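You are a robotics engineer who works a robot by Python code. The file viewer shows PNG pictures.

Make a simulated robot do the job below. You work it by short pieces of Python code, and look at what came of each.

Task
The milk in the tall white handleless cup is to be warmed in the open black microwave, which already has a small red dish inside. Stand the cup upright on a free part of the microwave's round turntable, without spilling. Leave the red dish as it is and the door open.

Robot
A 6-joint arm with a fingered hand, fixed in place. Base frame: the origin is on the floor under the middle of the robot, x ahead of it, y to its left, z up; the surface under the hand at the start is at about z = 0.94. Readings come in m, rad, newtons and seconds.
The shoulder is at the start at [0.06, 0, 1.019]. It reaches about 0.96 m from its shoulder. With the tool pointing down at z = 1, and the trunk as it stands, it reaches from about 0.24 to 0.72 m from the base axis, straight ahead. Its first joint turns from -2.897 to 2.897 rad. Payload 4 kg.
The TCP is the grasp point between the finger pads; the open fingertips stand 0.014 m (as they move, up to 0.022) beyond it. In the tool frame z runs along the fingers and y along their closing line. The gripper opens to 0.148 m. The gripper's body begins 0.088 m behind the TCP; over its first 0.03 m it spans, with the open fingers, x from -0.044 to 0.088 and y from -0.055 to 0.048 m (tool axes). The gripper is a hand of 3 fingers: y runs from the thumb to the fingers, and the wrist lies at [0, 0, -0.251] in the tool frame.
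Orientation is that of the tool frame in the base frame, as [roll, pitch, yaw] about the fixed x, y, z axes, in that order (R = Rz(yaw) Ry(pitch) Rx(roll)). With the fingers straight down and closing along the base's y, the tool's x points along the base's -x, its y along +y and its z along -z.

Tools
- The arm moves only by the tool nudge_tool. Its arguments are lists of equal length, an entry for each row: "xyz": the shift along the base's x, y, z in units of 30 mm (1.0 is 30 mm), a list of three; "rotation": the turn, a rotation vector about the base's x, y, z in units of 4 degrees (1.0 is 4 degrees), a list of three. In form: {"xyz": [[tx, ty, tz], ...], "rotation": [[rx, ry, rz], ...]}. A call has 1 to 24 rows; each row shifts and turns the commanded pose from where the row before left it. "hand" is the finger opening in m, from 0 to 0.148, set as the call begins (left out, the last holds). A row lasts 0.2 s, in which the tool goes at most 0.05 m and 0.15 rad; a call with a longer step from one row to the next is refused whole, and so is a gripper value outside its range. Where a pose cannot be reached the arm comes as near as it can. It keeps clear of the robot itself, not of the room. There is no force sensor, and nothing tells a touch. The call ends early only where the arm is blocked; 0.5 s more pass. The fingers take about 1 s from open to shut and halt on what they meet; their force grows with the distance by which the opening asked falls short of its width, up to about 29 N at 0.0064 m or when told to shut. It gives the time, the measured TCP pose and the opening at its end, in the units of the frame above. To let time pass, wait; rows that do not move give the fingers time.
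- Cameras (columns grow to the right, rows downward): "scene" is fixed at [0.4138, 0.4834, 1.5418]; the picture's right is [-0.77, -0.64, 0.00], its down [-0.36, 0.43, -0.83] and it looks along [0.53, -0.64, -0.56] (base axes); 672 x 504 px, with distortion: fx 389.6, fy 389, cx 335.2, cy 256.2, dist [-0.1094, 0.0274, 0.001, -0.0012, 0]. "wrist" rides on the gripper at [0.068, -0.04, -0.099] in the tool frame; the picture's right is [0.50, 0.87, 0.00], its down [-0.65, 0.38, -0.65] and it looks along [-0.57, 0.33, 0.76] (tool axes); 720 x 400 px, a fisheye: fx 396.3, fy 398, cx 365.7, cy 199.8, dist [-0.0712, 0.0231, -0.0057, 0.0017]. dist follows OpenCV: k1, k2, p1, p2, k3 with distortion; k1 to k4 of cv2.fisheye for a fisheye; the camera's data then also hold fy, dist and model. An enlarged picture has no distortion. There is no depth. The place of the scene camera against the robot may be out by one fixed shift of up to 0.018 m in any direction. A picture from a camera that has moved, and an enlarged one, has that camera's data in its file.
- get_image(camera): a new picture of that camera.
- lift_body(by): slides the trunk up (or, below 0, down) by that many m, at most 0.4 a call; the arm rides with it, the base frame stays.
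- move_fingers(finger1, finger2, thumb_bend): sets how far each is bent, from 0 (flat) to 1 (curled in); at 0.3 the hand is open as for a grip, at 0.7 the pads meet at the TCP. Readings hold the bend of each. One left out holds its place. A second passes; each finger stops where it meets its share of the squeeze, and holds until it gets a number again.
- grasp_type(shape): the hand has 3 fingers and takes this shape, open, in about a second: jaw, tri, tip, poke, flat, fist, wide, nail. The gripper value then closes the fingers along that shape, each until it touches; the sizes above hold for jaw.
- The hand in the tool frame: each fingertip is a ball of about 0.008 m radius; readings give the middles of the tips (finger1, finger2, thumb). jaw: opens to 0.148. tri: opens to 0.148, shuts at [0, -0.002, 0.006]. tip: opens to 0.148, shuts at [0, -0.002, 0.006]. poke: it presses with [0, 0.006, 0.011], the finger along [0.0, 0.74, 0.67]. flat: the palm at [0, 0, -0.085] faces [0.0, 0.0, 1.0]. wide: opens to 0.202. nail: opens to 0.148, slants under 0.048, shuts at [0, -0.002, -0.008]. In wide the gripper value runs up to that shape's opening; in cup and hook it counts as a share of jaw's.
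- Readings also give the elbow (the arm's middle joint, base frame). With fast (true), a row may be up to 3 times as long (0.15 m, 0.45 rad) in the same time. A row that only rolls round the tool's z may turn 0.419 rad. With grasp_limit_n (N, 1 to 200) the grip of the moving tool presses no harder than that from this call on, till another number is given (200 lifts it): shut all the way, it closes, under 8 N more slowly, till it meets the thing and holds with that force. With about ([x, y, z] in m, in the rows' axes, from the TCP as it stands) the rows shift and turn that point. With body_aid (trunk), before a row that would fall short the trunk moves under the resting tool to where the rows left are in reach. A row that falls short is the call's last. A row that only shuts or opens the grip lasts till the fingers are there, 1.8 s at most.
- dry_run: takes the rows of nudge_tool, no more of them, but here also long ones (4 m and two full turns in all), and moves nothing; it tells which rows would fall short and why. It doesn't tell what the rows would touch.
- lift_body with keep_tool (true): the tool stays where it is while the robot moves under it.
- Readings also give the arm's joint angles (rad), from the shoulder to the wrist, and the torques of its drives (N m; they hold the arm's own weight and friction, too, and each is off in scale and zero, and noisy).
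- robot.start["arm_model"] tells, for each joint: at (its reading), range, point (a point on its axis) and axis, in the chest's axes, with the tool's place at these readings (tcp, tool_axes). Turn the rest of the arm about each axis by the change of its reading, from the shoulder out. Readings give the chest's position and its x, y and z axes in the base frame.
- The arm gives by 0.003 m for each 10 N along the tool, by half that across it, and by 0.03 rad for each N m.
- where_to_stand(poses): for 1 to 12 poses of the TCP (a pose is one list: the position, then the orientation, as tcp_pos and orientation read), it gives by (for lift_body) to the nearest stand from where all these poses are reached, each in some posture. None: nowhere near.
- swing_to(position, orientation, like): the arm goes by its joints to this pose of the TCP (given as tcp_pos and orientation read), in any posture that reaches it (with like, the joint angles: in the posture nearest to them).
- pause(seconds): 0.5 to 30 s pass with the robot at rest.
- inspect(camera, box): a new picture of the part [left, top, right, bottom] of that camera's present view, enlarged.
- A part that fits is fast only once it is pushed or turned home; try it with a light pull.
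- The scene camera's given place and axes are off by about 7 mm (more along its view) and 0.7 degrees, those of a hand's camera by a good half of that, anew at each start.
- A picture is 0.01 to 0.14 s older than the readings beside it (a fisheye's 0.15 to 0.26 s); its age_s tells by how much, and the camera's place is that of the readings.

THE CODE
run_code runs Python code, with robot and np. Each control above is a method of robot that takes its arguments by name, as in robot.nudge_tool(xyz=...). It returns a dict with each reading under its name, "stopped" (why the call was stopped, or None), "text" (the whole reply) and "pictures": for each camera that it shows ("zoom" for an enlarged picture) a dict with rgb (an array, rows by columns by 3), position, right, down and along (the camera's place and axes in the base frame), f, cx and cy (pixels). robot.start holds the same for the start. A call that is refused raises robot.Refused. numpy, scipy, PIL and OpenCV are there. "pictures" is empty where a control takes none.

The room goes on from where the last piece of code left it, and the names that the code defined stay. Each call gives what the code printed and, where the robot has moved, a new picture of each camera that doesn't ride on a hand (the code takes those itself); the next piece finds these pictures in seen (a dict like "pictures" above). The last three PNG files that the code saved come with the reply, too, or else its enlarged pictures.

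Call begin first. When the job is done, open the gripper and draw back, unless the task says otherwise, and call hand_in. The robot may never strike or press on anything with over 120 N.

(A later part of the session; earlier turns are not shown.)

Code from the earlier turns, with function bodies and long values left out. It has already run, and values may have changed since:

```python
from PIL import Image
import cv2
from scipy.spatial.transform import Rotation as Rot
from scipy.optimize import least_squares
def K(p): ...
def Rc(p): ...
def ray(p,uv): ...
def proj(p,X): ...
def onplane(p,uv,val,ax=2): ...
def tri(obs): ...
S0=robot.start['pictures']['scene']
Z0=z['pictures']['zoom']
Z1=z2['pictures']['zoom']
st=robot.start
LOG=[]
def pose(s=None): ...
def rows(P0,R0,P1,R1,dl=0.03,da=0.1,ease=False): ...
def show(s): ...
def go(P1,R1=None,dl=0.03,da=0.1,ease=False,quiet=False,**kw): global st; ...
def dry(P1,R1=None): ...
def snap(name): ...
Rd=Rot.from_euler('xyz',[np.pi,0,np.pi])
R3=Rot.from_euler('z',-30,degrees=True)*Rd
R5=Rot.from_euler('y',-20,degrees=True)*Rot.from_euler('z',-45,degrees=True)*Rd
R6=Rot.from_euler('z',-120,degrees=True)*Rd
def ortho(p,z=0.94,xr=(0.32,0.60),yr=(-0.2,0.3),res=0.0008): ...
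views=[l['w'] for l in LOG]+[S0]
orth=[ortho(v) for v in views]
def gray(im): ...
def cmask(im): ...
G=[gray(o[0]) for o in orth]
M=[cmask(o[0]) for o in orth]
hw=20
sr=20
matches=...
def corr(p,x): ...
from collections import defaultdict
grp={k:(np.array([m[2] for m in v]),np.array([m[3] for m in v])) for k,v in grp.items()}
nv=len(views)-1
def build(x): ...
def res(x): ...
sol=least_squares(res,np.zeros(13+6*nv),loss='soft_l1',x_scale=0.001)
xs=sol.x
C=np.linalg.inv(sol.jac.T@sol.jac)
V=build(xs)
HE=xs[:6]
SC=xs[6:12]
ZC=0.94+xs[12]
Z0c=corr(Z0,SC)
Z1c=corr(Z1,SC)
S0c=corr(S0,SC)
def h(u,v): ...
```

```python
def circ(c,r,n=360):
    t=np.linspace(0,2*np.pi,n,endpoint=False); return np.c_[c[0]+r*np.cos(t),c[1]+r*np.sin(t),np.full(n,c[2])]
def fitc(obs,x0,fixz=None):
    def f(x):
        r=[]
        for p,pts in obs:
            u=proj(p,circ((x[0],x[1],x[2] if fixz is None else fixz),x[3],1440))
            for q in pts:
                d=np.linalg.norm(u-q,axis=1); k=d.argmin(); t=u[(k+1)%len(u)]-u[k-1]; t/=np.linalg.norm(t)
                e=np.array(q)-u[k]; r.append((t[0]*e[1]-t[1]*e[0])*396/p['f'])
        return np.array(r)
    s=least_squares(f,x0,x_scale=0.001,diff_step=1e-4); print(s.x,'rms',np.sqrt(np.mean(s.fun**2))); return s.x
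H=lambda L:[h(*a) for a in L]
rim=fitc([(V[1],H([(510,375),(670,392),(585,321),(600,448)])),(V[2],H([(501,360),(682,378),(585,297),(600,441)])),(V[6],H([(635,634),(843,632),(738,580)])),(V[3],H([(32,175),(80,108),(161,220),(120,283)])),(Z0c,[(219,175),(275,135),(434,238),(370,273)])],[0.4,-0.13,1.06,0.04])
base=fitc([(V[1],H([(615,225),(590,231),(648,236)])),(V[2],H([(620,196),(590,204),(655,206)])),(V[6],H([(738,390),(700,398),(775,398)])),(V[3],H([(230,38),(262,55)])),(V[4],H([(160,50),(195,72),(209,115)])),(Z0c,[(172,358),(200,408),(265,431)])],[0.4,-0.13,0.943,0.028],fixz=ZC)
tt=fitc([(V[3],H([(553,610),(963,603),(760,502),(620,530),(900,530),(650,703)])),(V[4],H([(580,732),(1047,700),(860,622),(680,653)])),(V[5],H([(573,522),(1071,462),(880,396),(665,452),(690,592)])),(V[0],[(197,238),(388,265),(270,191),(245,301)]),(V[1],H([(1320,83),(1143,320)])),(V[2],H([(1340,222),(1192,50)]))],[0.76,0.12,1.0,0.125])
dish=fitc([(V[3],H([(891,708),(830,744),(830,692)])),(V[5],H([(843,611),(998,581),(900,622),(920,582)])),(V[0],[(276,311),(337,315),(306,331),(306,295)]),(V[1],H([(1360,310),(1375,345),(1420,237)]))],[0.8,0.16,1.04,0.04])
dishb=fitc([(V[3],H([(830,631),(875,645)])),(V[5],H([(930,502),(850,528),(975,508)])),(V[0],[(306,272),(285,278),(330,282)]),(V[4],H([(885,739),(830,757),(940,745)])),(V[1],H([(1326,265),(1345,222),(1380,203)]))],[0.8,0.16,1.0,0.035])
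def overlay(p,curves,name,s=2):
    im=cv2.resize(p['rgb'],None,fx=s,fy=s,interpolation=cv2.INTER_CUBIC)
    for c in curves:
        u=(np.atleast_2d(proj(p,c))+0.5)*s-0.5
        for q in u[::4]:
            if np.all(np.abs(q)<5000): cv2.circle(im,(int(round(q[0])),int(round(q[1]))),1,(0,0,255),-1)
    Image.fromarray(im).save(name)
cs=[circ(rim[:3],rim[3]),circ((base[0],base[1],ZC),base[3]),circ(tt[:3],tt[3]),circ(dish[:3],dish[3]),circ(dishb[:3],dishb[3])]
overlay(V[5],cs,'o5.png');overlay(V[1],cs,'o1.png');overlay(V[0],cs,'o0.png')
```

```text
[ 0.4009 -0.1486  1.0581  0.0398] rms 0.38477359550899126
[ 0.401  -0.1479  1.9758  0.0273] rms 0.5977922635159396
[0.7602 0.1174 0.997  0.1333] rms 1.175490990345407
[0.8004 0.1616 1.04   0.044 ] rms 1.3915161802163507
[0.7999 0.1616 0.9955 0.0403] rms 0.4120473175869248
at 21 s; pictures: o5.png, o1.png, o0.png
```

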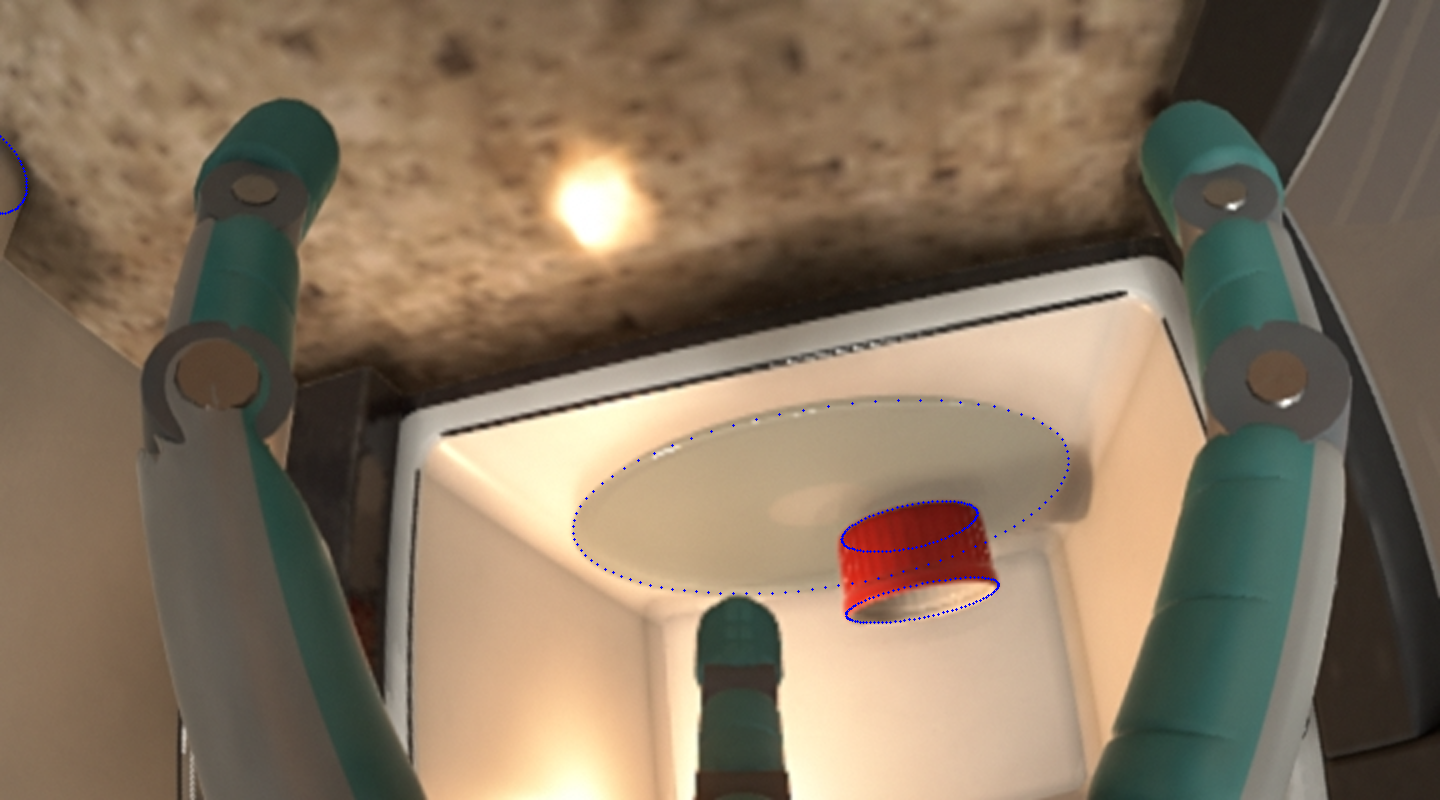

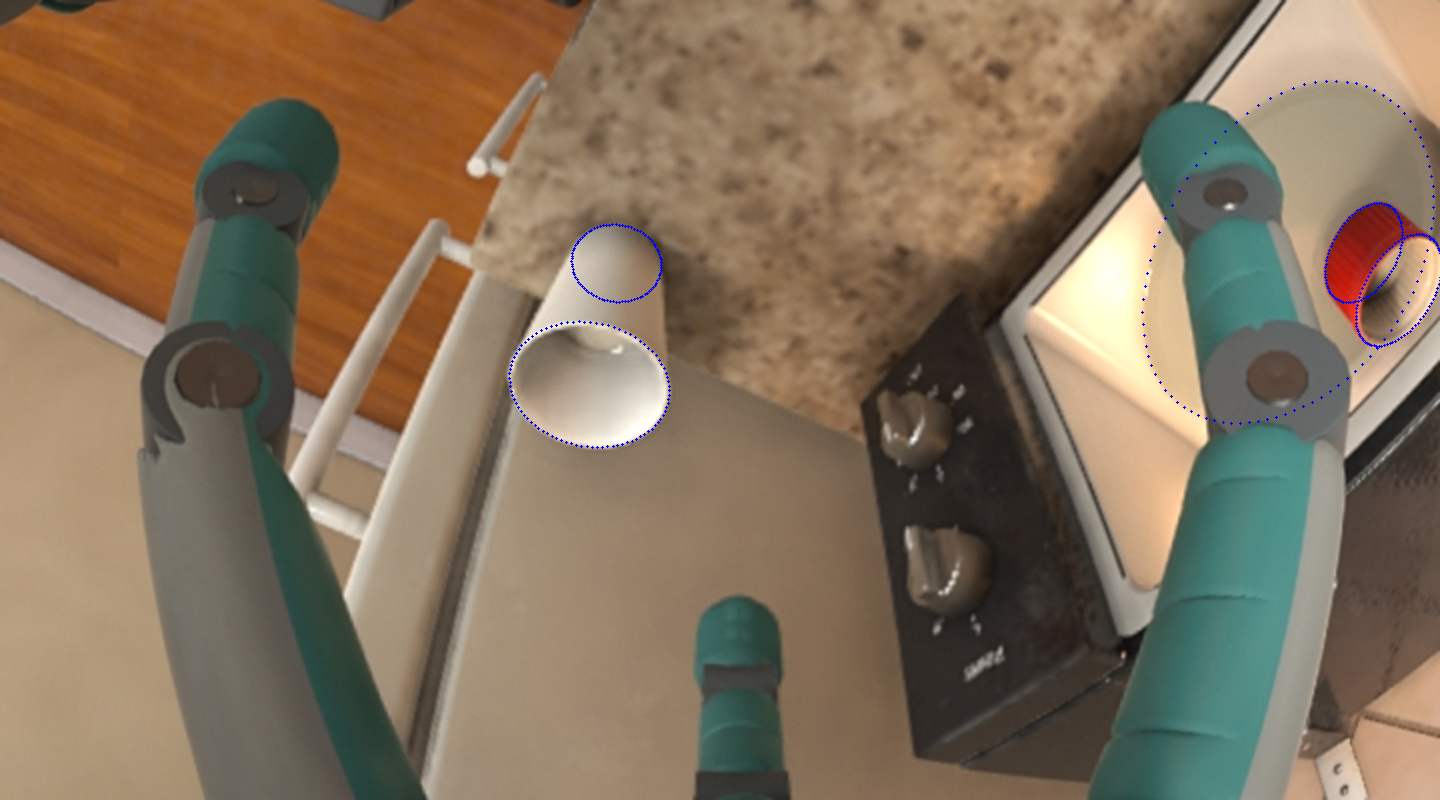

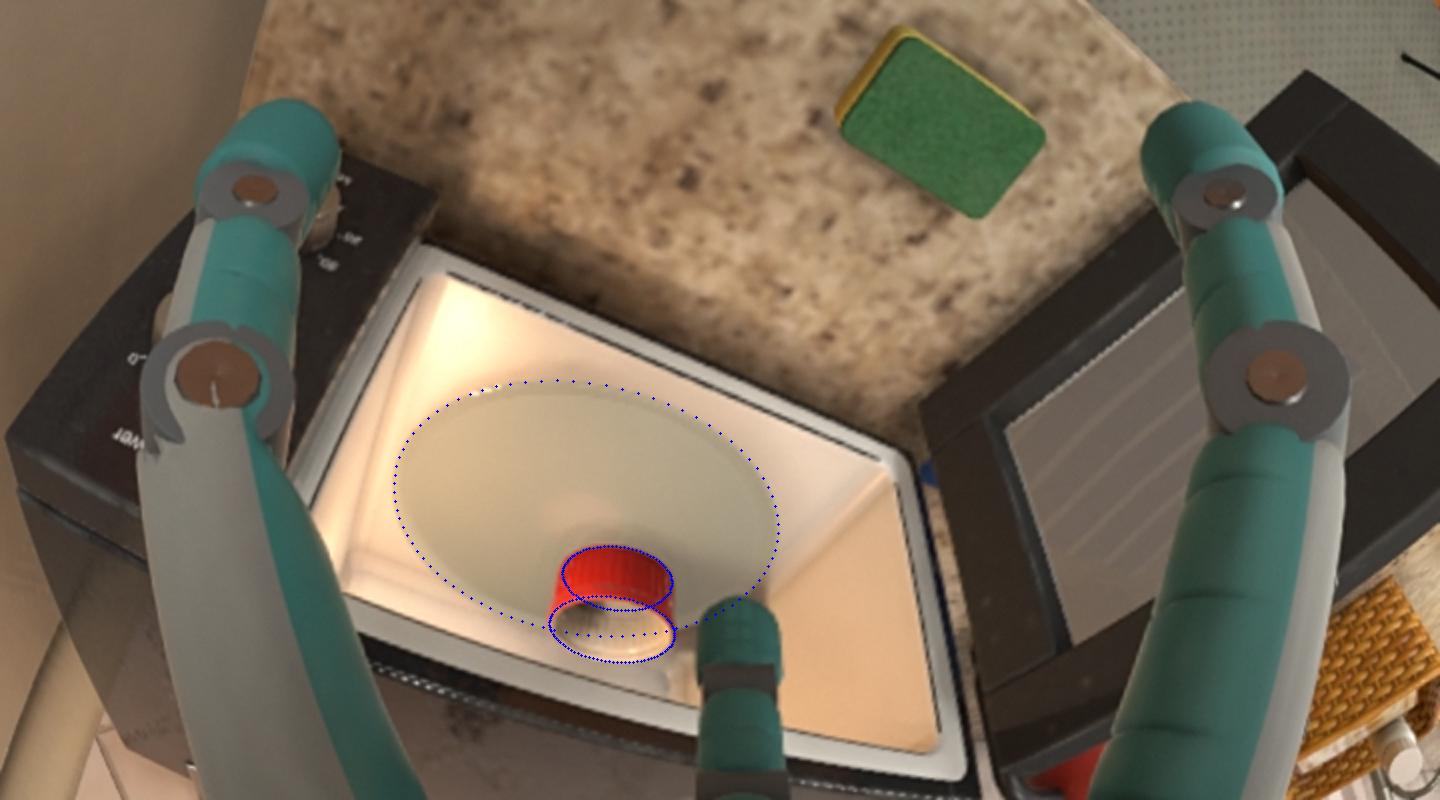

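```python
am=robot.start['arm_model']; q0=np.array(am['at']); AX=np.array(am['axis']); PT=np.array(am['point']); RG=np.array(am['range'])
CH0=np.array(robot.start['chest position'])
def fk(q,dz=0):
    R=np.eye(3); t=np.zeros(3); pts=[]
    for i in range(7):
        pts.append(R@PT[i]+t)
        if i==2: continue
        Ri=Rot.from_rotvec(AX[i]/np.linalg.norm(AX[i])*(q[i]-q0[i])).as_matrix()
        t=t+R@(PT[i]-Ri@PT[i]); R=R@Ri
    o=CH0+[0,0,dz]
    return R@am['tcp']+t+o, Rot.from_matrix(R@np.array(am['tool_axes']).T), np.array(pts)+o
idx=[0,1,3,4,5,6]
def ik(P,R,qi,dz=0):
    def f(x):
        q=np.zeros(7);q[idx]=x; p,r,_=fk(q,dz); return np.r_[p-P,(r*R.inv()).as_rotvec()*0.3]
    x0=np.clip(np.array(qi)[idx],RG[idx,0]+1e-3,RG[idx,1]-1e-3)
    s=least_squares(f,x0,bounds=(RG[idx,0],RG[idx,1])); q=np.zeros(7);q[idx]=s.x
    return q,np.linalg.norm(s.fun)
print(fk(st['joint angles'])[0],st['tcp_pos'])
def Rside(psi,th):  # camera below; heading psi, pitched down th
    return Rot.from_euler('z',psi,degrees=True)*Rot.from_euler('y',-(90-th),degrees=True)*Rd
print(Rside(0,18).as_matrix())
rng=np.random.default_rng(0)
def allik(P,R,dz=0,n=25):
    out=[]
    for k in range(n):
        qi=np.array([rng.uniform(-1,1),0,0,2,rng.uniform(-2.8,2.8),rng.uniform(-2.8,2.8),rng.uniform(-3,3)])
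        q,e=ik(np.array(P),R,qi,dz)
        if e<1e-4 and not any(np.abs(q-o).max()<0.02 for o in out): out.append(q)
    return out
for nm,P,R in [('pick',[0.429,-0.145,1.018],Rside(-85,18)),('pre',[0.42,-0.05,1.03],Rside(-85,18)),('mid',[0.5,0.0,1.08],Rside(-45,18)),('front',[0.56,0.11,1.08],Rside(0,18)),('place',[0.695,0.12,1.07],Rside(0,18))]:
  for dz in (0,-0.15):
    for q in allik(P,R,dz,12): print(nm,dz,q.round(2),fk(q,dz)[2][[3,4,5]].round(2).tolist())
print('counter edge',onplane(V[6],H([(610,493),(830,492),(1090,485)]),ZC))
print('fridge gasket',onplane(V[2],H([(568,445),(512,790)]),-0.195,1),onplane(V[1],H([(522,425),(425,790)]),-0.195,1),onplane(Z0c,[(405,185),(498,0)],-0.195,1))
print('door', onplane(V[0],H([(920,403),(1305,70)]),0.958))
```

```text
[0.3989 0.0302 1.1197] [0.4002, 0.03, 1.1186]
[[-0.309  -0.      0.9511]
 [ 0.      1.      0.    ]
 [-0.9511  0.     -0.309 ]]
pick 0 [-0.26  0.42  0.    2.28  2.34 -1.62 -1.53] [[0.25, 0.05, 1.36], [0.32, 0.07, 1.29], [0.41, 0.09, 1.1]]
pick 0 [-0.26  0.42  0.    2.28 -1.77  1.62  0.65] [[0.25, 0.05, 1.36], [0.32, 0.07, 1.29], [0.41, 0.09, 1.1]]
pick -0.15 [-0.26  0.13  0.    2.08  2.5  -1.83 -1.9 ] [[0.15, 0.02, 1.25], [0.24, 0.05, 1.22], [0.41, 0.09, 1.1]]
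pick -0.15 [-0.26  0.13  0.    2.08 -1.8   1.83  0.09] [[0.15, 0.02, 1.25], [0.24, 0.05, 1.22], [0.41, 0.09, 1.1]]
pre 0 [-0.5   0.44  0.    2.18 -1.62  1.8   0.53] [[0.23, 0.1, 1.36], [0.31, 0.14, 1.29], [0.4, 0.19, 1.11]]
pre 0 [-0.5   0.44  0.    2.18  2.65 -1.8  -1.48] [[0.23, 0.1, 1.36], [0.31, 0.14, 1.29], [0.4, 0.19, 1.11]]
pre -0.15 [-0.5   0.18  0.    1.98  2.8  -2.13 -1.71] [[0.15, 0.05, 1.25], [0.24, 0.1, 1.22], [0.4, 0.19, 1.11]]
pre -0.15 [-0.5   0.18  0.    1.98 -1.81  2.13 -0.04] [[0.15, 0.05, 1.25], [0.24, 0.1, 1.22], [0.4, 0.19, 1.11]]
mid 0 [-0.55  0.2   0.    2.35 -1.98  1.4   0.55] [[0.16, 0.06, 1.4], [0.23, 0.11, 1.33], [0.33, 0.17, 1.16]]
mid 0 [-0.55  0.2   0.    2.35  1.96 -1.4  -1.79] [[0.16, 0.06, 1.4], [0.23, 0.11, 1.33], [0.33, 0.17, 1.16]]
mid -0.15 [-0.55 -0.03  0.    2.07  2.18 -1.46 -2.33] [[0.08, 0.01, 1.26], [0.17, 0.07, 1.25], [0.33, 0.17, 1.16]]
mid -0.15 [-0.55 -0.03  0.    2.07 -1.8   1.46 -0.03] [[0.08, 0.01, 1.26], [0.17, 0.07, 1.25], [0.33, 0.17, 1.16]]
front 0 [-0.4   0.13  0.    2.46  0.79 -0.89 -1.63] [[0.14, 0.03, 1.4], [0.22, 0.07, 1.34], [0.32, 0.11, 1.16]]
front 0 [-0.4   0.13  0.    2.46 -2.82  0.89  1.04] [[0.14, 0.03, 1.4], [0.22, 0.07, 1.34], [0.32, 0.11, 1.16]]
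front -0.15 [-0.4  -0.12  0.    2.16  1.38 -0.46 -2.56] [[0.05, -0.0, 1.26], [0.15, 0.04, 1.25], [0.32, 0.11, 1.16]]
front -0.15 [-0.4  -0.12  0.    2.16 -2.    0.46  0.35] [[0.05, -0.0, 1.26], [0.15, 0.04, 1.25], [0.32, 0.11, 1.16]]
place 0 [-0.29  0.4   0.    2.05  0.68 -0.72 -1.7 ] [[0.24, 0.05, 1.37], [0.33, 0.08, 1.31], [0.46, 0.12, 1.15]]
place 0 [-0.29  0.4   0.    2.05 -2.84  0.72  1.07] [[0.24, 0.05, 1.37], [0.33, 0.08, 1.31], [0.46, 0.12, 1.15]]
place -0.15 [-0.29  0.21  0.    1.81 -2.03  0.35  0.4 ] [[0.17, 0.03, 1.25], [0.27, 0.06, 1.24], [0.46, 0.12, 1.15]]
place -0.15 [-0.29  0.21  0.    1.81  1.28 -0.35 -2.57] [[0.17, 0.03, 1.25], [0.27, 0.06, 1.24], [0.46, 0.12, 1.15]]
counter edge [[ 0.3352 -0.1906  0.9432]
 [ 0.4495 -0.191   0.9432]
 [ 0.601  -0.1931  0.9432]]
fridge gasket [[ 0.3926 -0.195   1.0566]
 [ 0.3929 -0.195   1.2279]] [[ 0.381  -0.195   1.0519]
 [ 0.3753 -0.195   1.2571]] [[ 0.3748 -0.195   1.0466]
 [ 0.3763 -0.195   1.1482]]
door [[0.5787 0.2717 0.958 ]
 [0.2443 0.3315 0.958 ]]
at 21 s; pictures: none, as the robot has not moved
```

```python
go([0.45,0.05,1.20],Rot.from_euler('z',-90,degrees=True)*Rd,quiet=True)
FT={}
for b in (0.2,0.3,0.4,0.5,0.55,0.6):
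    st=robot.move_fingers(finger1=b,finger2=b,thumb_bend=b)
    FT[b]=st['fingertips']; print(b,st['bend'],st['finger_gap'],st['fingertips'])
st=robot.move_fingers(finger1=0.55,finger2=0.55,thumb_bend=0.3)
print(st['text'])
zz=robot.inspect(camera='scene',box=[470,190,672,390])['pictures']['zoom']
Image.fromarray(zz['rgb']).save('zz.png')
w=snap('w7')
```

```text
0.2 [0.2, 0.2, 0.13] 0.1467 [[0.081, 0.0465, 0.0002], [-0.081, 0.0471, -0.0001], [-0.0001, -0.0938, 0.0004]]
0.3 [0.3, 0.3, 0.3] 0.127 [[0.0717, 0.0413, 0.0061], [-0.0713, 0.0413, 0.006], [0.0003, -0.0821, 0.0068]]
0.4 [0.4, 0.4, 0.37] 0.0991 [[0.0549, 0.031, 0.006], [-0.0546, 0.0325, 0.0072], [-0.0001, -0.0685, 0.0065]]
0.5 [0.5, 0.5, 0.5] 0.063 [[0.039, 0.0224, 0.0058], [-0.0381, 0.0227, 0.0057], [0.0002, -0.0447, 0.0061]]
0.55 [0.55, 0.55, 0.55] 0.0468 [[0.0304, 0.0186, 0.0059], [-0.0313, 0.0181, 0.0061], [-0.0001, -0.0347, 0.0063]]
0.6 [0.6, 0.6, 0.6] 0.0309 [[0.0225, 0.0127, 0.0057], [-0.023, 0.0131, 0.0059], [-0.0002, -0.0262, 0.006]]
time: 30.0
tcp_pos: [0.4508, 0.0515, 1.2003]
orientation: [3.141, 0.003, 1.574]
finger_gap: 0.0875
shape: fingers
bend: [0.55, 0.55, 0.32]
fingertips: [[0.0313, 0.0182, 0.0057], [-0.0311, 0.0176, 0.0063], [-0.0005, -0.081, 0.0068]]
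joint angles: [-0.129, 0.112, 0.0, 1.431, -0.635, 1.95, -0.508]
joint torques: [-0.67, -12.91, -0.15, -9.9, -0.05, -0.05, -0.05]
elbow: [0.1401, 0.0087, 1.4035]
trunk travel left (down, up): [-0.45, 0.14]
chest position: [-0.0006, 0.0009, 1.0194]
chest axes: [[1.0, 0.0, -0.0001], [0.0, 1.0, -0.0005], [0.0001, 0.0005, 1.0]]
at 30 s; pictures: scene, zz.png, w7.png
```

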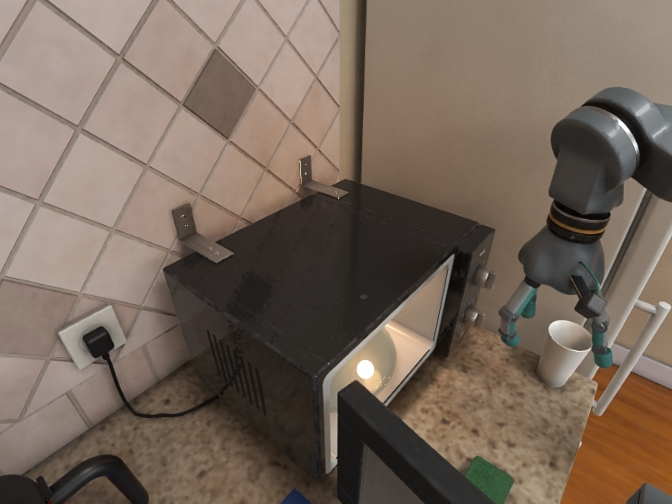

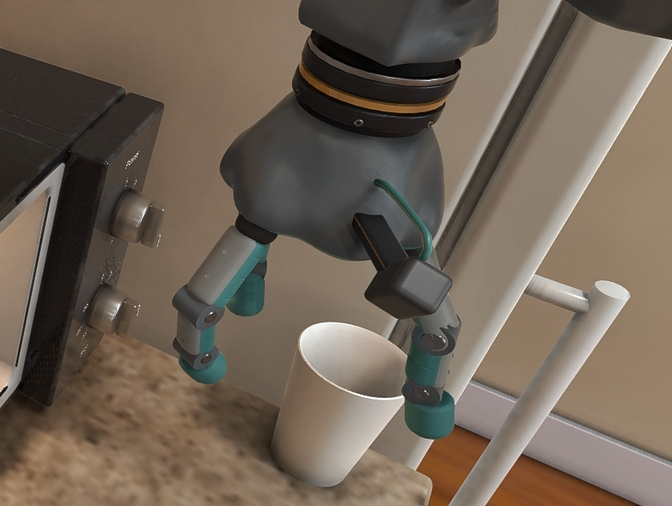

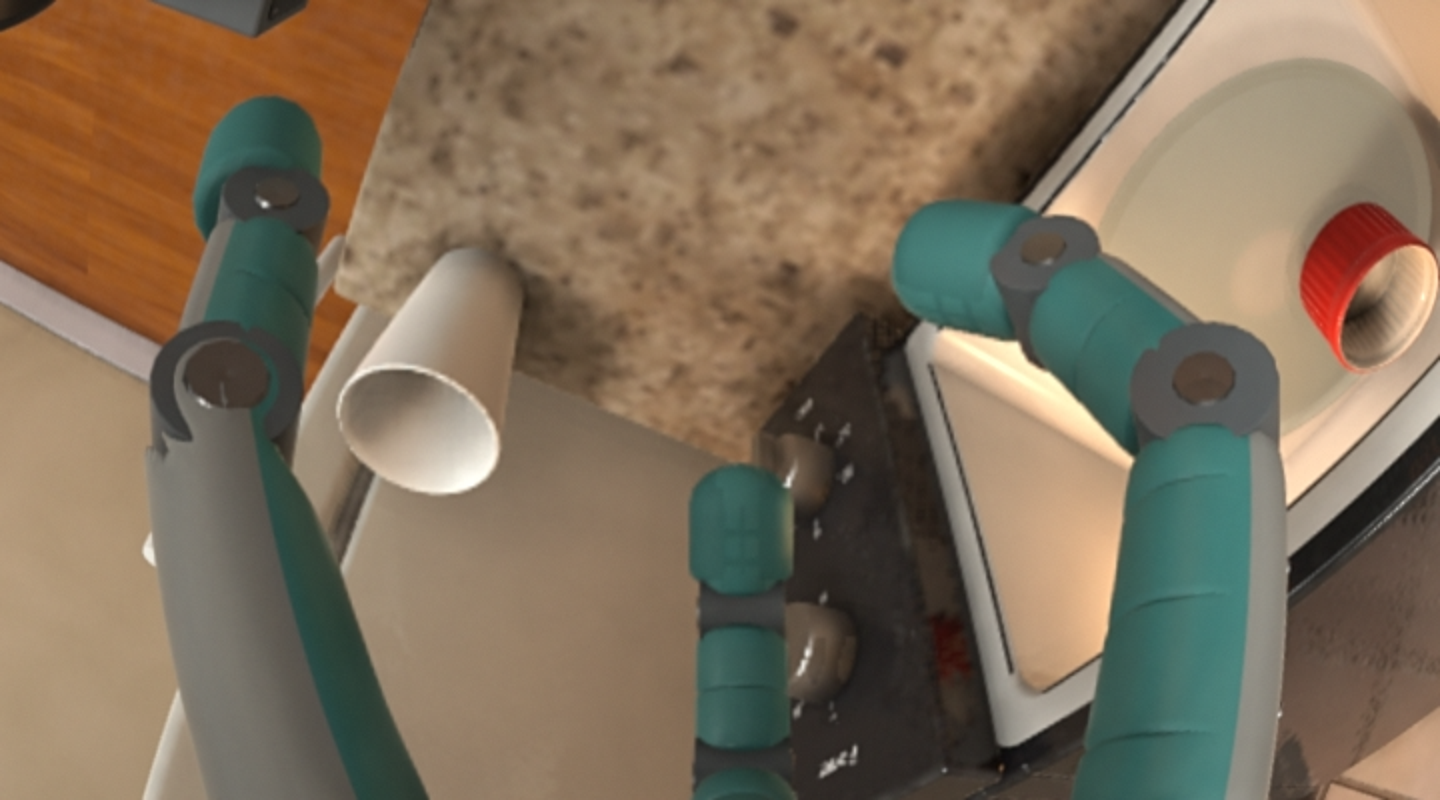

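```python
TH=20
CUP=np.array([0.401,-0.1483]); OFF=np.array([0,-0.030,-0.002])
def tcp_for(c,z,psi): 
    R=Rside(psi,TH); return np.r_[c,z]-R.apply(OFF),R
way=[tcp_for((0.395,-0.03),1.15,-85),tcp_for((0.395,-0.06),1.02,-85),tcp_for(CUP,1.013,-85),tcp_for((0.40,-0.11),1.06,-85),tcp_for((0.46,-0.04),1.085,-55),tcp_for((0.53,0.06),1.085,-15),tcp_for((0.55,0.09),1.085,-8),tcp_for((0.70,0.09),1.085,-8),tcp_for((0.70,0.09),1.065,-8),tcp_for((0.52,0.09),1.085,-8)]
for dz in (0,-0.08,-0.12):
    q=np.array(st['joint angles']); P0,R0=pose(); print(dz)
    for P1,R1 in way:
        em=0
        for s in np.linspace(0,1,7)[1:]:
            q,e=ik(P0+(P1-P0)*s,Rot.from_rotvec((R1*R0.inv()).as_rotvec()*s)*R0,q,dz); em=max(em,e)
        print(P1.round(3),q.round(2),round(em,4),'wrist',fk(q,dz)[2][5].round(3)); P0,R0=P1,R1
```

```text
0
[ 0.425 -0.029  1.149] [-0.54  0.24  0.    1.97 -1.73  2.09  0.05] 0.0 wrist [0.405 0.205 1.235]
[ 0.425 -0.059  1.019] [-0.47  0.44  0.    2.19 -1.61  1.74  0.56] 0.0 wrist [0.405 0.175 1.105]
[ 0.431 -0.148  1.012] [-0.24  0.42  0.    2.28 -1.75  1.58  0.65] 0.0 wrist [0.411 0.087 1.098]
[ 0.43  -0.109  1.059] [-0.34  0.33  0.    2.2  -1.69  1.71  0.45] 0.0 wrist [0.41  0.125 1.145]
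[ 0.486 -0.024  1.084] [-0.52  0.21  0.    2.28 -1.85  1.48  0.46] 0.0 wrist [0.351 0.169 1.17 ]
[0.54  0.088 1.084] [-0.53  0.12  0.    2.41 -2.31  1.    0.73] 0.0 wrist [0.312 0.149 1.17 ]
[0.556 0.119 1.084] [-0.52  0.14  0.    2.38 -2.43  0.92  0.8 ] 0.0 wrist [0.323 0.152 1.17 ]
[0.706 0.119 1.084] [-0.35  0.42  0.    1.94 -2.41  0.69  0.75] 0.0 wrist [0.473 0.152 1.17 ]
[0.706 0.119 1.064] [-0.35  0.45  0.    1.96 -2.48  0.73  0.82] 0.0 wrist [0.473 0.152 1.15 ]
[0.526 0.119 1.084] [-0.58  0.09  0.    2.46 -2.39  0.96  0.79] 0.0 wrist [0.293 0.152 1.17 ]
-0.08
[ 0.425 -0.029  1.149] [-0.54  0.16  0.    1.81 -1.9   2.29 -0.29] 0.0 wrist [0.405 0.205 1.235]
[ 0.425 -0.059  1.019] [-0.47  0.28  0.    2.1  -1.67  1.9   0.27] 0.0 wrist [0.405 0.175 1.105]
[ 0.431 -0.148  1.012] [-0.24  0.24  0.    2.19 -1.74  1.68  0.35] 0.0 wrist [0.411 0.087 1.098]
[ 0.43  -0.109  1.059] [-0.34  0.19  0.    2.09 -1.73  1.85  0.15] 0.0 wrist [0.41  0.125 1.145]
[ 0.486 -0.024  1.084] [-0.52  0.07  0.    2.15 -1.79  1.54  0.15] 0.0 wrist [0.351 0.169 1.17 ]
[0.54  0.088 1.084] [-0.53 -0.03  0.    2.27 -2.    0.88  0.38] 0.0 wrist [0.312 0.149 1.17 ]
[0.556 0.119 1.084] [-0.52 -0.01  0.    2.24 -2.08  0.76  0.45] 0.0 wrist [0.323 0.152 1.17 ]
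[0.706 0.119 1.084] [-0.35  0.31  0.    1.81 -2.03  0.56  0.39] 0.0 wrist [0.473 0.152 1.17 ]
[0.706 0.119 1.064] [-0.35  0.33  0.    1.85 -2.14  0.59  0.5 ] 0.0 wrist [0.473 0.152 1.15 ]
[0.526 0.119 1.084] [-0.58 -0.07  0.    2.31 -2.05  0.81  0.42] 0.0 wrist [0.293 0.152 1.17 ]
-0.12
[ 0.425 -0.029  1.149] [-0.54  0.14  0.    1.71 -2.    2.39 -0.48] 0.0 wrist [0.405 0.205 1.235]
[ 0.425 -0.059  1.019] [-0.47  0.22  0.    2.04 -1.72  1.99  0.12] 0.0 wrist [0.405 0.175 1.105]
[ 0.431 -0.148  1.012] [-0.24  0.18  0.    2.13 -1.75  1.74  0.2 ] 0.0 wrist [0.411 0.087 1.098]
[ 0.43  -0.109  1.059] [-0.34  0.13  0.    2.01 -1.77  1.93 -0.  ] 0.0 wrist [0.41  0.125 1.145]
[ 0.486 -0.024  1.084] [-0.52  0.02  0.    2.06 -1.77  1.59 -0.  ] 0.0 wrist [0.351 0.169 1.17 ]
[0.54  0.088 1.084] [-0.53 -0.08  0.    2.18 -1.85  0.86  0.18] 0.0 wrist [0.312 0.149 1.17 ]
[0.556 0.119 1.084] [-0.52 -0.06  0.    2.15 -1.89  0.72  0.23] 0.0 wrist [0.323 0.152 1.17 ]
[0.706 0.119 1.084] [-0.35  0.27  0.    1.73 -1.8   0.53  0.14] 0.0 wrist [0.473 0.152 1.17 ]
[0.706 0.119 1.064] [-0.35  0.29  0.    1.78 -1.92  0.55  0.27] 0.0 wrist [0.473 0.152 1.15 ]
[0.526 0.119 1.084] [-0.58 -0.12  0.    2.22 -1.87  0.78  0.21] 0.0 wrist [0.293 0.152 1.17 ]
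at 30 s; pictures: none, as the robot has not moved
```

```python
st=robot.lift_body(by=-0.07,keep_tool=True); show(st)
P1,R1=tcp_for((0.395,-0.05),1.15,-85)
print(dry(P1,R1))
go(P1,R1)
st=robot.move_fingers(finger1=0.62,finger2=0.55,thumb_bend=0.12)
print(st['bend'],st['fingertips'])
w=snap('w8')
```

```text
t 32.1 stop None tcp [0.4501, 0.052, 1.2011] ori [3.141, 0.001, 1.574] gap 0.093 
 q [-0.131, 0.166, 0.0, 1.133, -0.862, 2.332, -0.735] elbow [0.1601, 0.0107, 1.3304] chest z 0.9508 
 tq [-0.92, -12.99, -0.07, -9.39, -0.15, -0.02, -0.07]
every row is in reach
fingertips at the last pose, as now bent (base frame): [[0.442, -0.044, 1.116], [0.444, -0.066, 1.174], [0.339, -0.063, 1.145]]
t 35.5 stop None tcp [0.4242, -0.05, 1.1479] ori [3.135, 1.224, 1.649] gap 0.0932 
 q [-0.492, 0.141, 0.0, 1.874, -1.848, 2.194, -0.206] elbow [0.1422, 0.0452, 1.3362] chest z 0.9508 
 tq [-0.16, -12.44, -0.17, -9.37, -0.88, -0.36, -0.07]
[0.62, 0.55, 0.25] [[0.0202, 0.011, 0.006], [-0.0311, 0.0176, 0.0063], [0.0002, -0.1068, -0.0081]]
at 37 s; pictures: scene, w8.png
```

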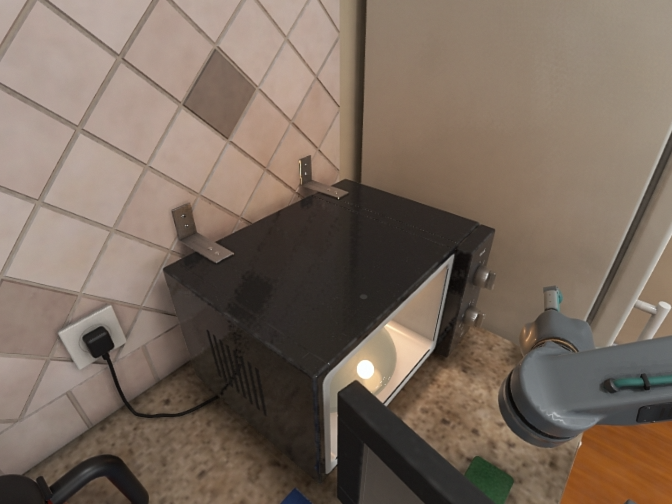

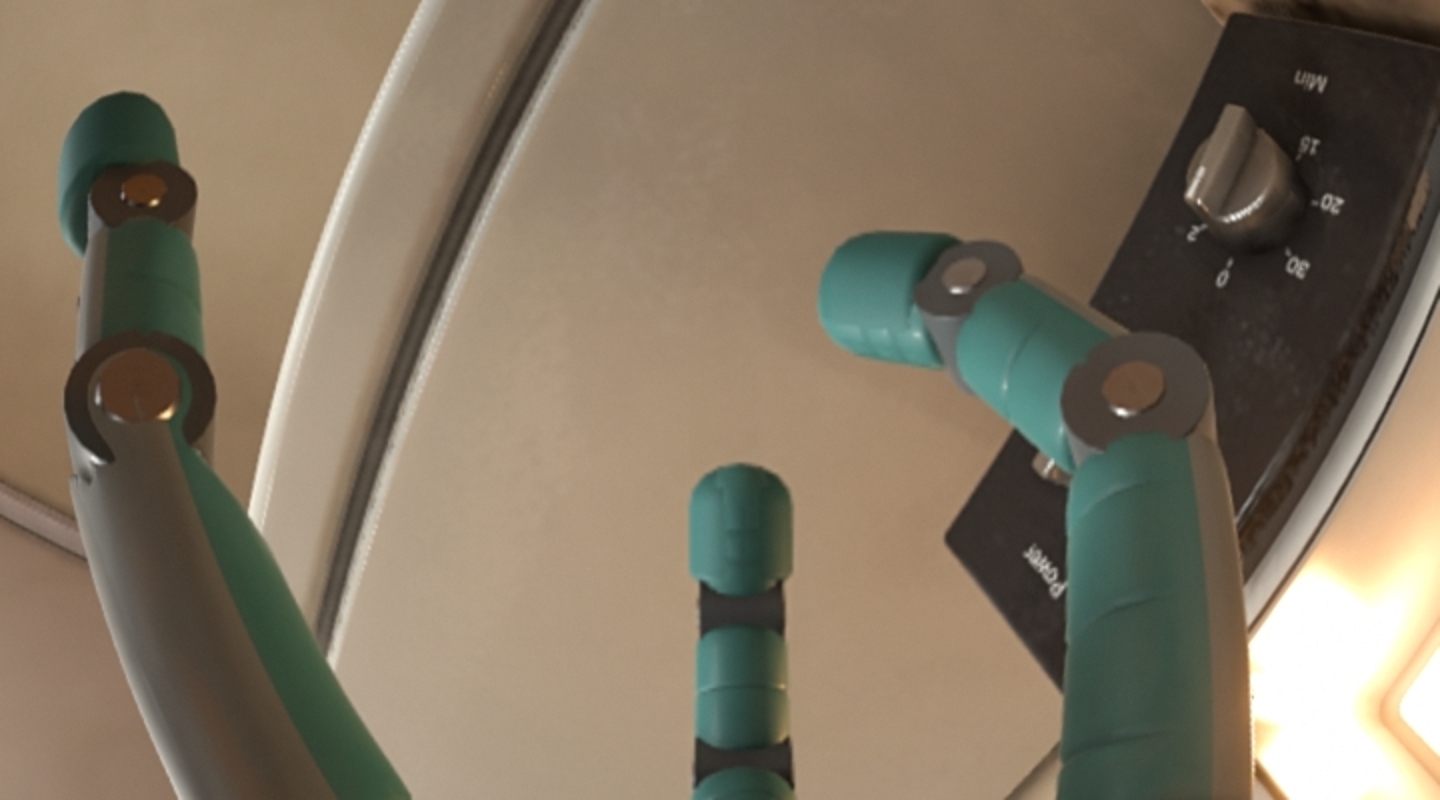

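```python
PSI=-85; Rg=Rside(PSI,TH); hd=np.array([np.cos(np.radians(PSI)),np.sin(np.radians(PSI)),0]); lat=Rg.apply([0,1,0])
Pg,_=tcp_for(CUP,1.013,PSI)
Ppre=Pg-0.09*hd+0.012*lat+[0,0,0.012]
print(Pg,Ppre)
go(Ppre,Rg,dl=0.02,ease=True)
w=snap('w9'); W9=corr(w,HE)
cupc=[circ(rim[:3],rim[3]),circ((base[0],base[1],ZC),base[3])]
overlay(W9,cupc,'w9.png')
```

```text
[ 0.431  -0.1476  1.0123] [ 0.4352 -0.0569  1.0243]
t 39.8 stop None tcp [0.4366, -0.0592, 1.0249] ori [3.137, 1.221, 1.65] gap 0.1059 
 q [-0.461, 0.312, 0.0, 2.077, -1.672, 1.894, 0.276] elbow [0.2009, 0.0693, 1.3137] chest z 0.9508 
 tq [-0.24, -16.17, -0.13, -7.03, -0.59, 0.06, -0.03]
at 40 s; pictures: scene, w9.png
```

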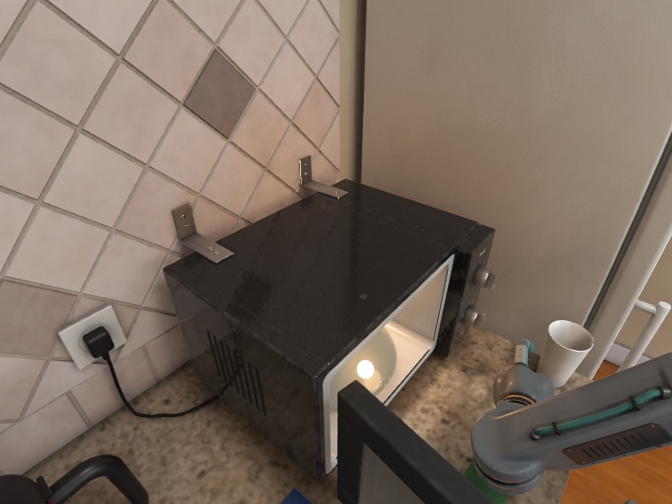

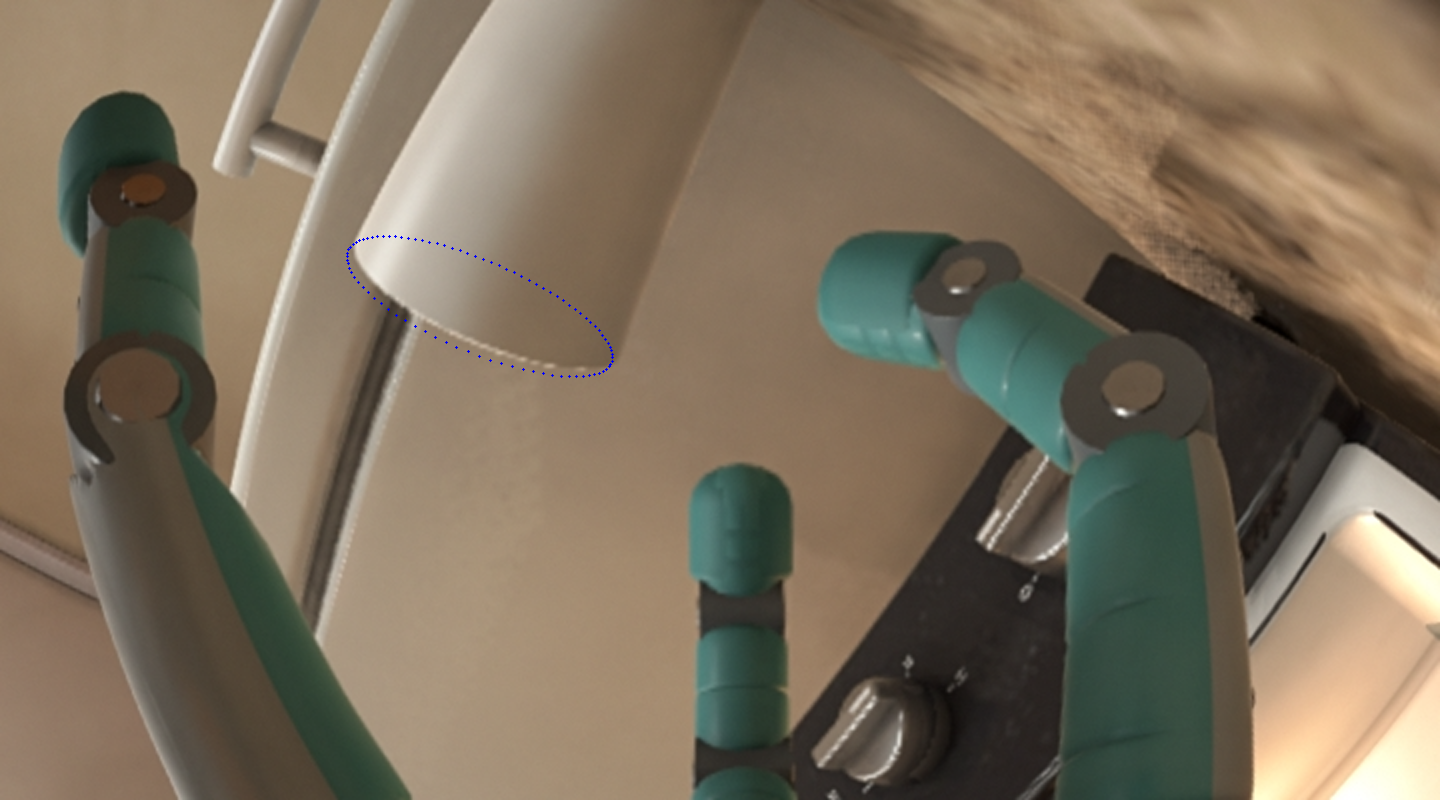

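```python
Pg[2]=1.011
go(Pg-0.04*hd+0.012*lat+[0,0,0.003],Rg,dl=0.015,ease=True)
w=snap('w10'); overlay(corr(w,HE),cupc,'w10.png')
go(Pg+0.011*lat,Rg,dl=0.01,ease=True)
w=snap('w11'); W11=corr(w,HE); overlay(W11,cupc,'w11.png')
zz=robot.inspect(camera='scene',box=[490,300,630,420])['pictures']['zoom']
Image.fromarray(zz['rgb']).save('zz.png')
```

```text
t 42.0 stop None tcp [0.4389, -0.1056, 1.0133] ori [-3.126, 1.227, 1.676] gap 0.1059 
 q [-0.347, 0.298, 0.0, 2.149, -1.703, 1.765, 0.349] elbow [0.2002, 0.0532, 1.3137] chest z 0.9508 
 tq [-0.41, -15.75, -0.03, -6.66, -0.76, 0.12, -0.05]
t 44.7 stop None tcp [0.4411, -0.1461, 1.0113] ori [3.139, 1.224, 1.659] gap 0.1059 
 q [-0.241, 0.284, 0.0, 2.182, -1.74, 1.665, 0.391] elbow [0.2007, 0.0365, 1.318] chest z 0.9508 
 tq [-0.09, -15.43, -0.32, -6.6, -0.79, 0.12, -0.05]
at 45 s; pictures: scene, w10.png, w11.png, zz.png
```

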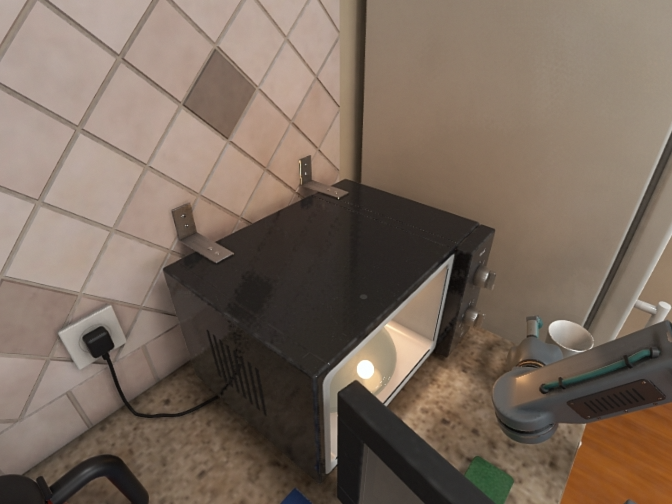

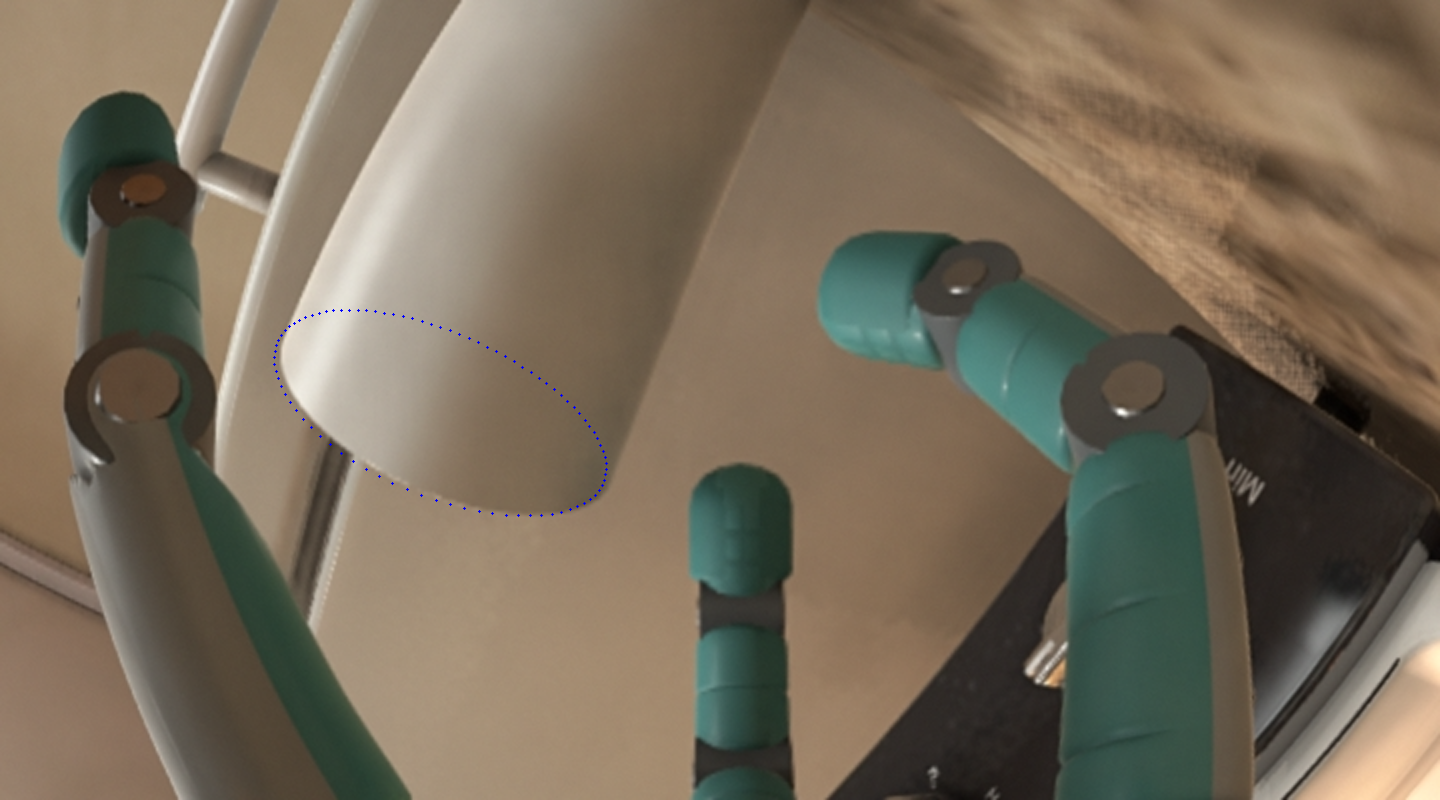

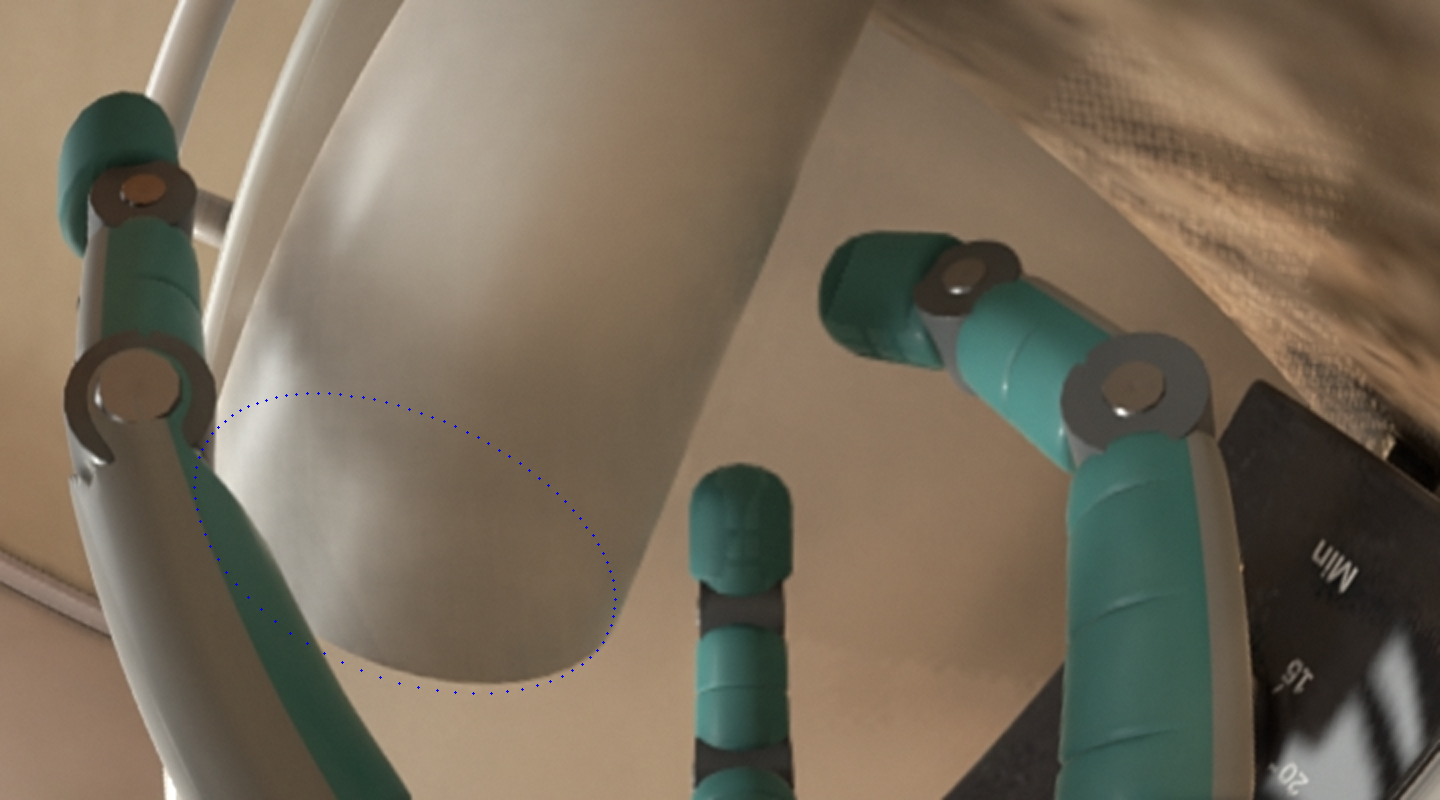

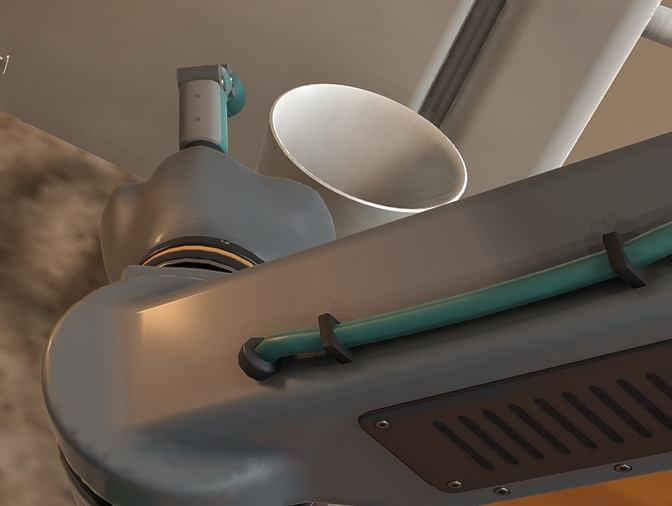

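```python
def gaps(s=None,c=CUP,z0=0.942):
    s=s or st; P,R=pose(s)
    for n,t in zip(('f1','f2','th'),s['fingertips']):
        o=[]
        for dz in (0,-0.006,-0.012):
            X=P+R.apply(np.array(t)+[0,0,dz]); hh=X[2]-z0; r=0.0273+(0.0398-0.0273)*hh/0.115
            o.append(np.hypot(*(X[:2]-c))-r)
        X=P+R.apply(t)
        print(n,'h',round(X[2]-z0,4),'along',round((X[:2]-c)@hd[:2],4),'centre-to-wall',np.round(o,4))
gaps()
go(Pg+0.005*lat+0.0*hd,Rg,dl=0.005,ease=True)
gaps()
w=snap('w12'); W12=corr(w,HE); overlay(W12,cupc,'w12.png')
```

```text
f1 h 0.0483 along 0.0 centre-to-wall [0.0186 0.0187 0.0193]
f2 h 0.0964 along 0.0177 centre-to-wall [0.0227 0.021  0.0199]
th h 0.073 along -0.007 centre-to-wall [0.0324 0.033  0.0341]
t 46.5 stop None tcp [0.4366, -0.1469, 1.0116] ori [-3.133, 1.216, 1.663] gap 0.1059 
 q [-0.237, 0.276, 0.0, 2.189, -1.731, 1.665, 0.384] elbow [0.1996, 0.0346, 1.3179] chest z 0.9508 
 tq [-1.01, -14.86, -0.02, -7.26, -0.69, 0.31, -0.14]
f1 h 0.0485 along 0.0004 centre-to-wall [0.014  0.014  0.0148]
f2 h 0.0965 along 0.0185 centre-to-wall [0.0185 0.0167 0.0155]
th h 0.0737 along -0.0072 centre-to-wall [0.0368 0.0374 0.0383]
at 47 s; pictures: scene, w12.png
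```

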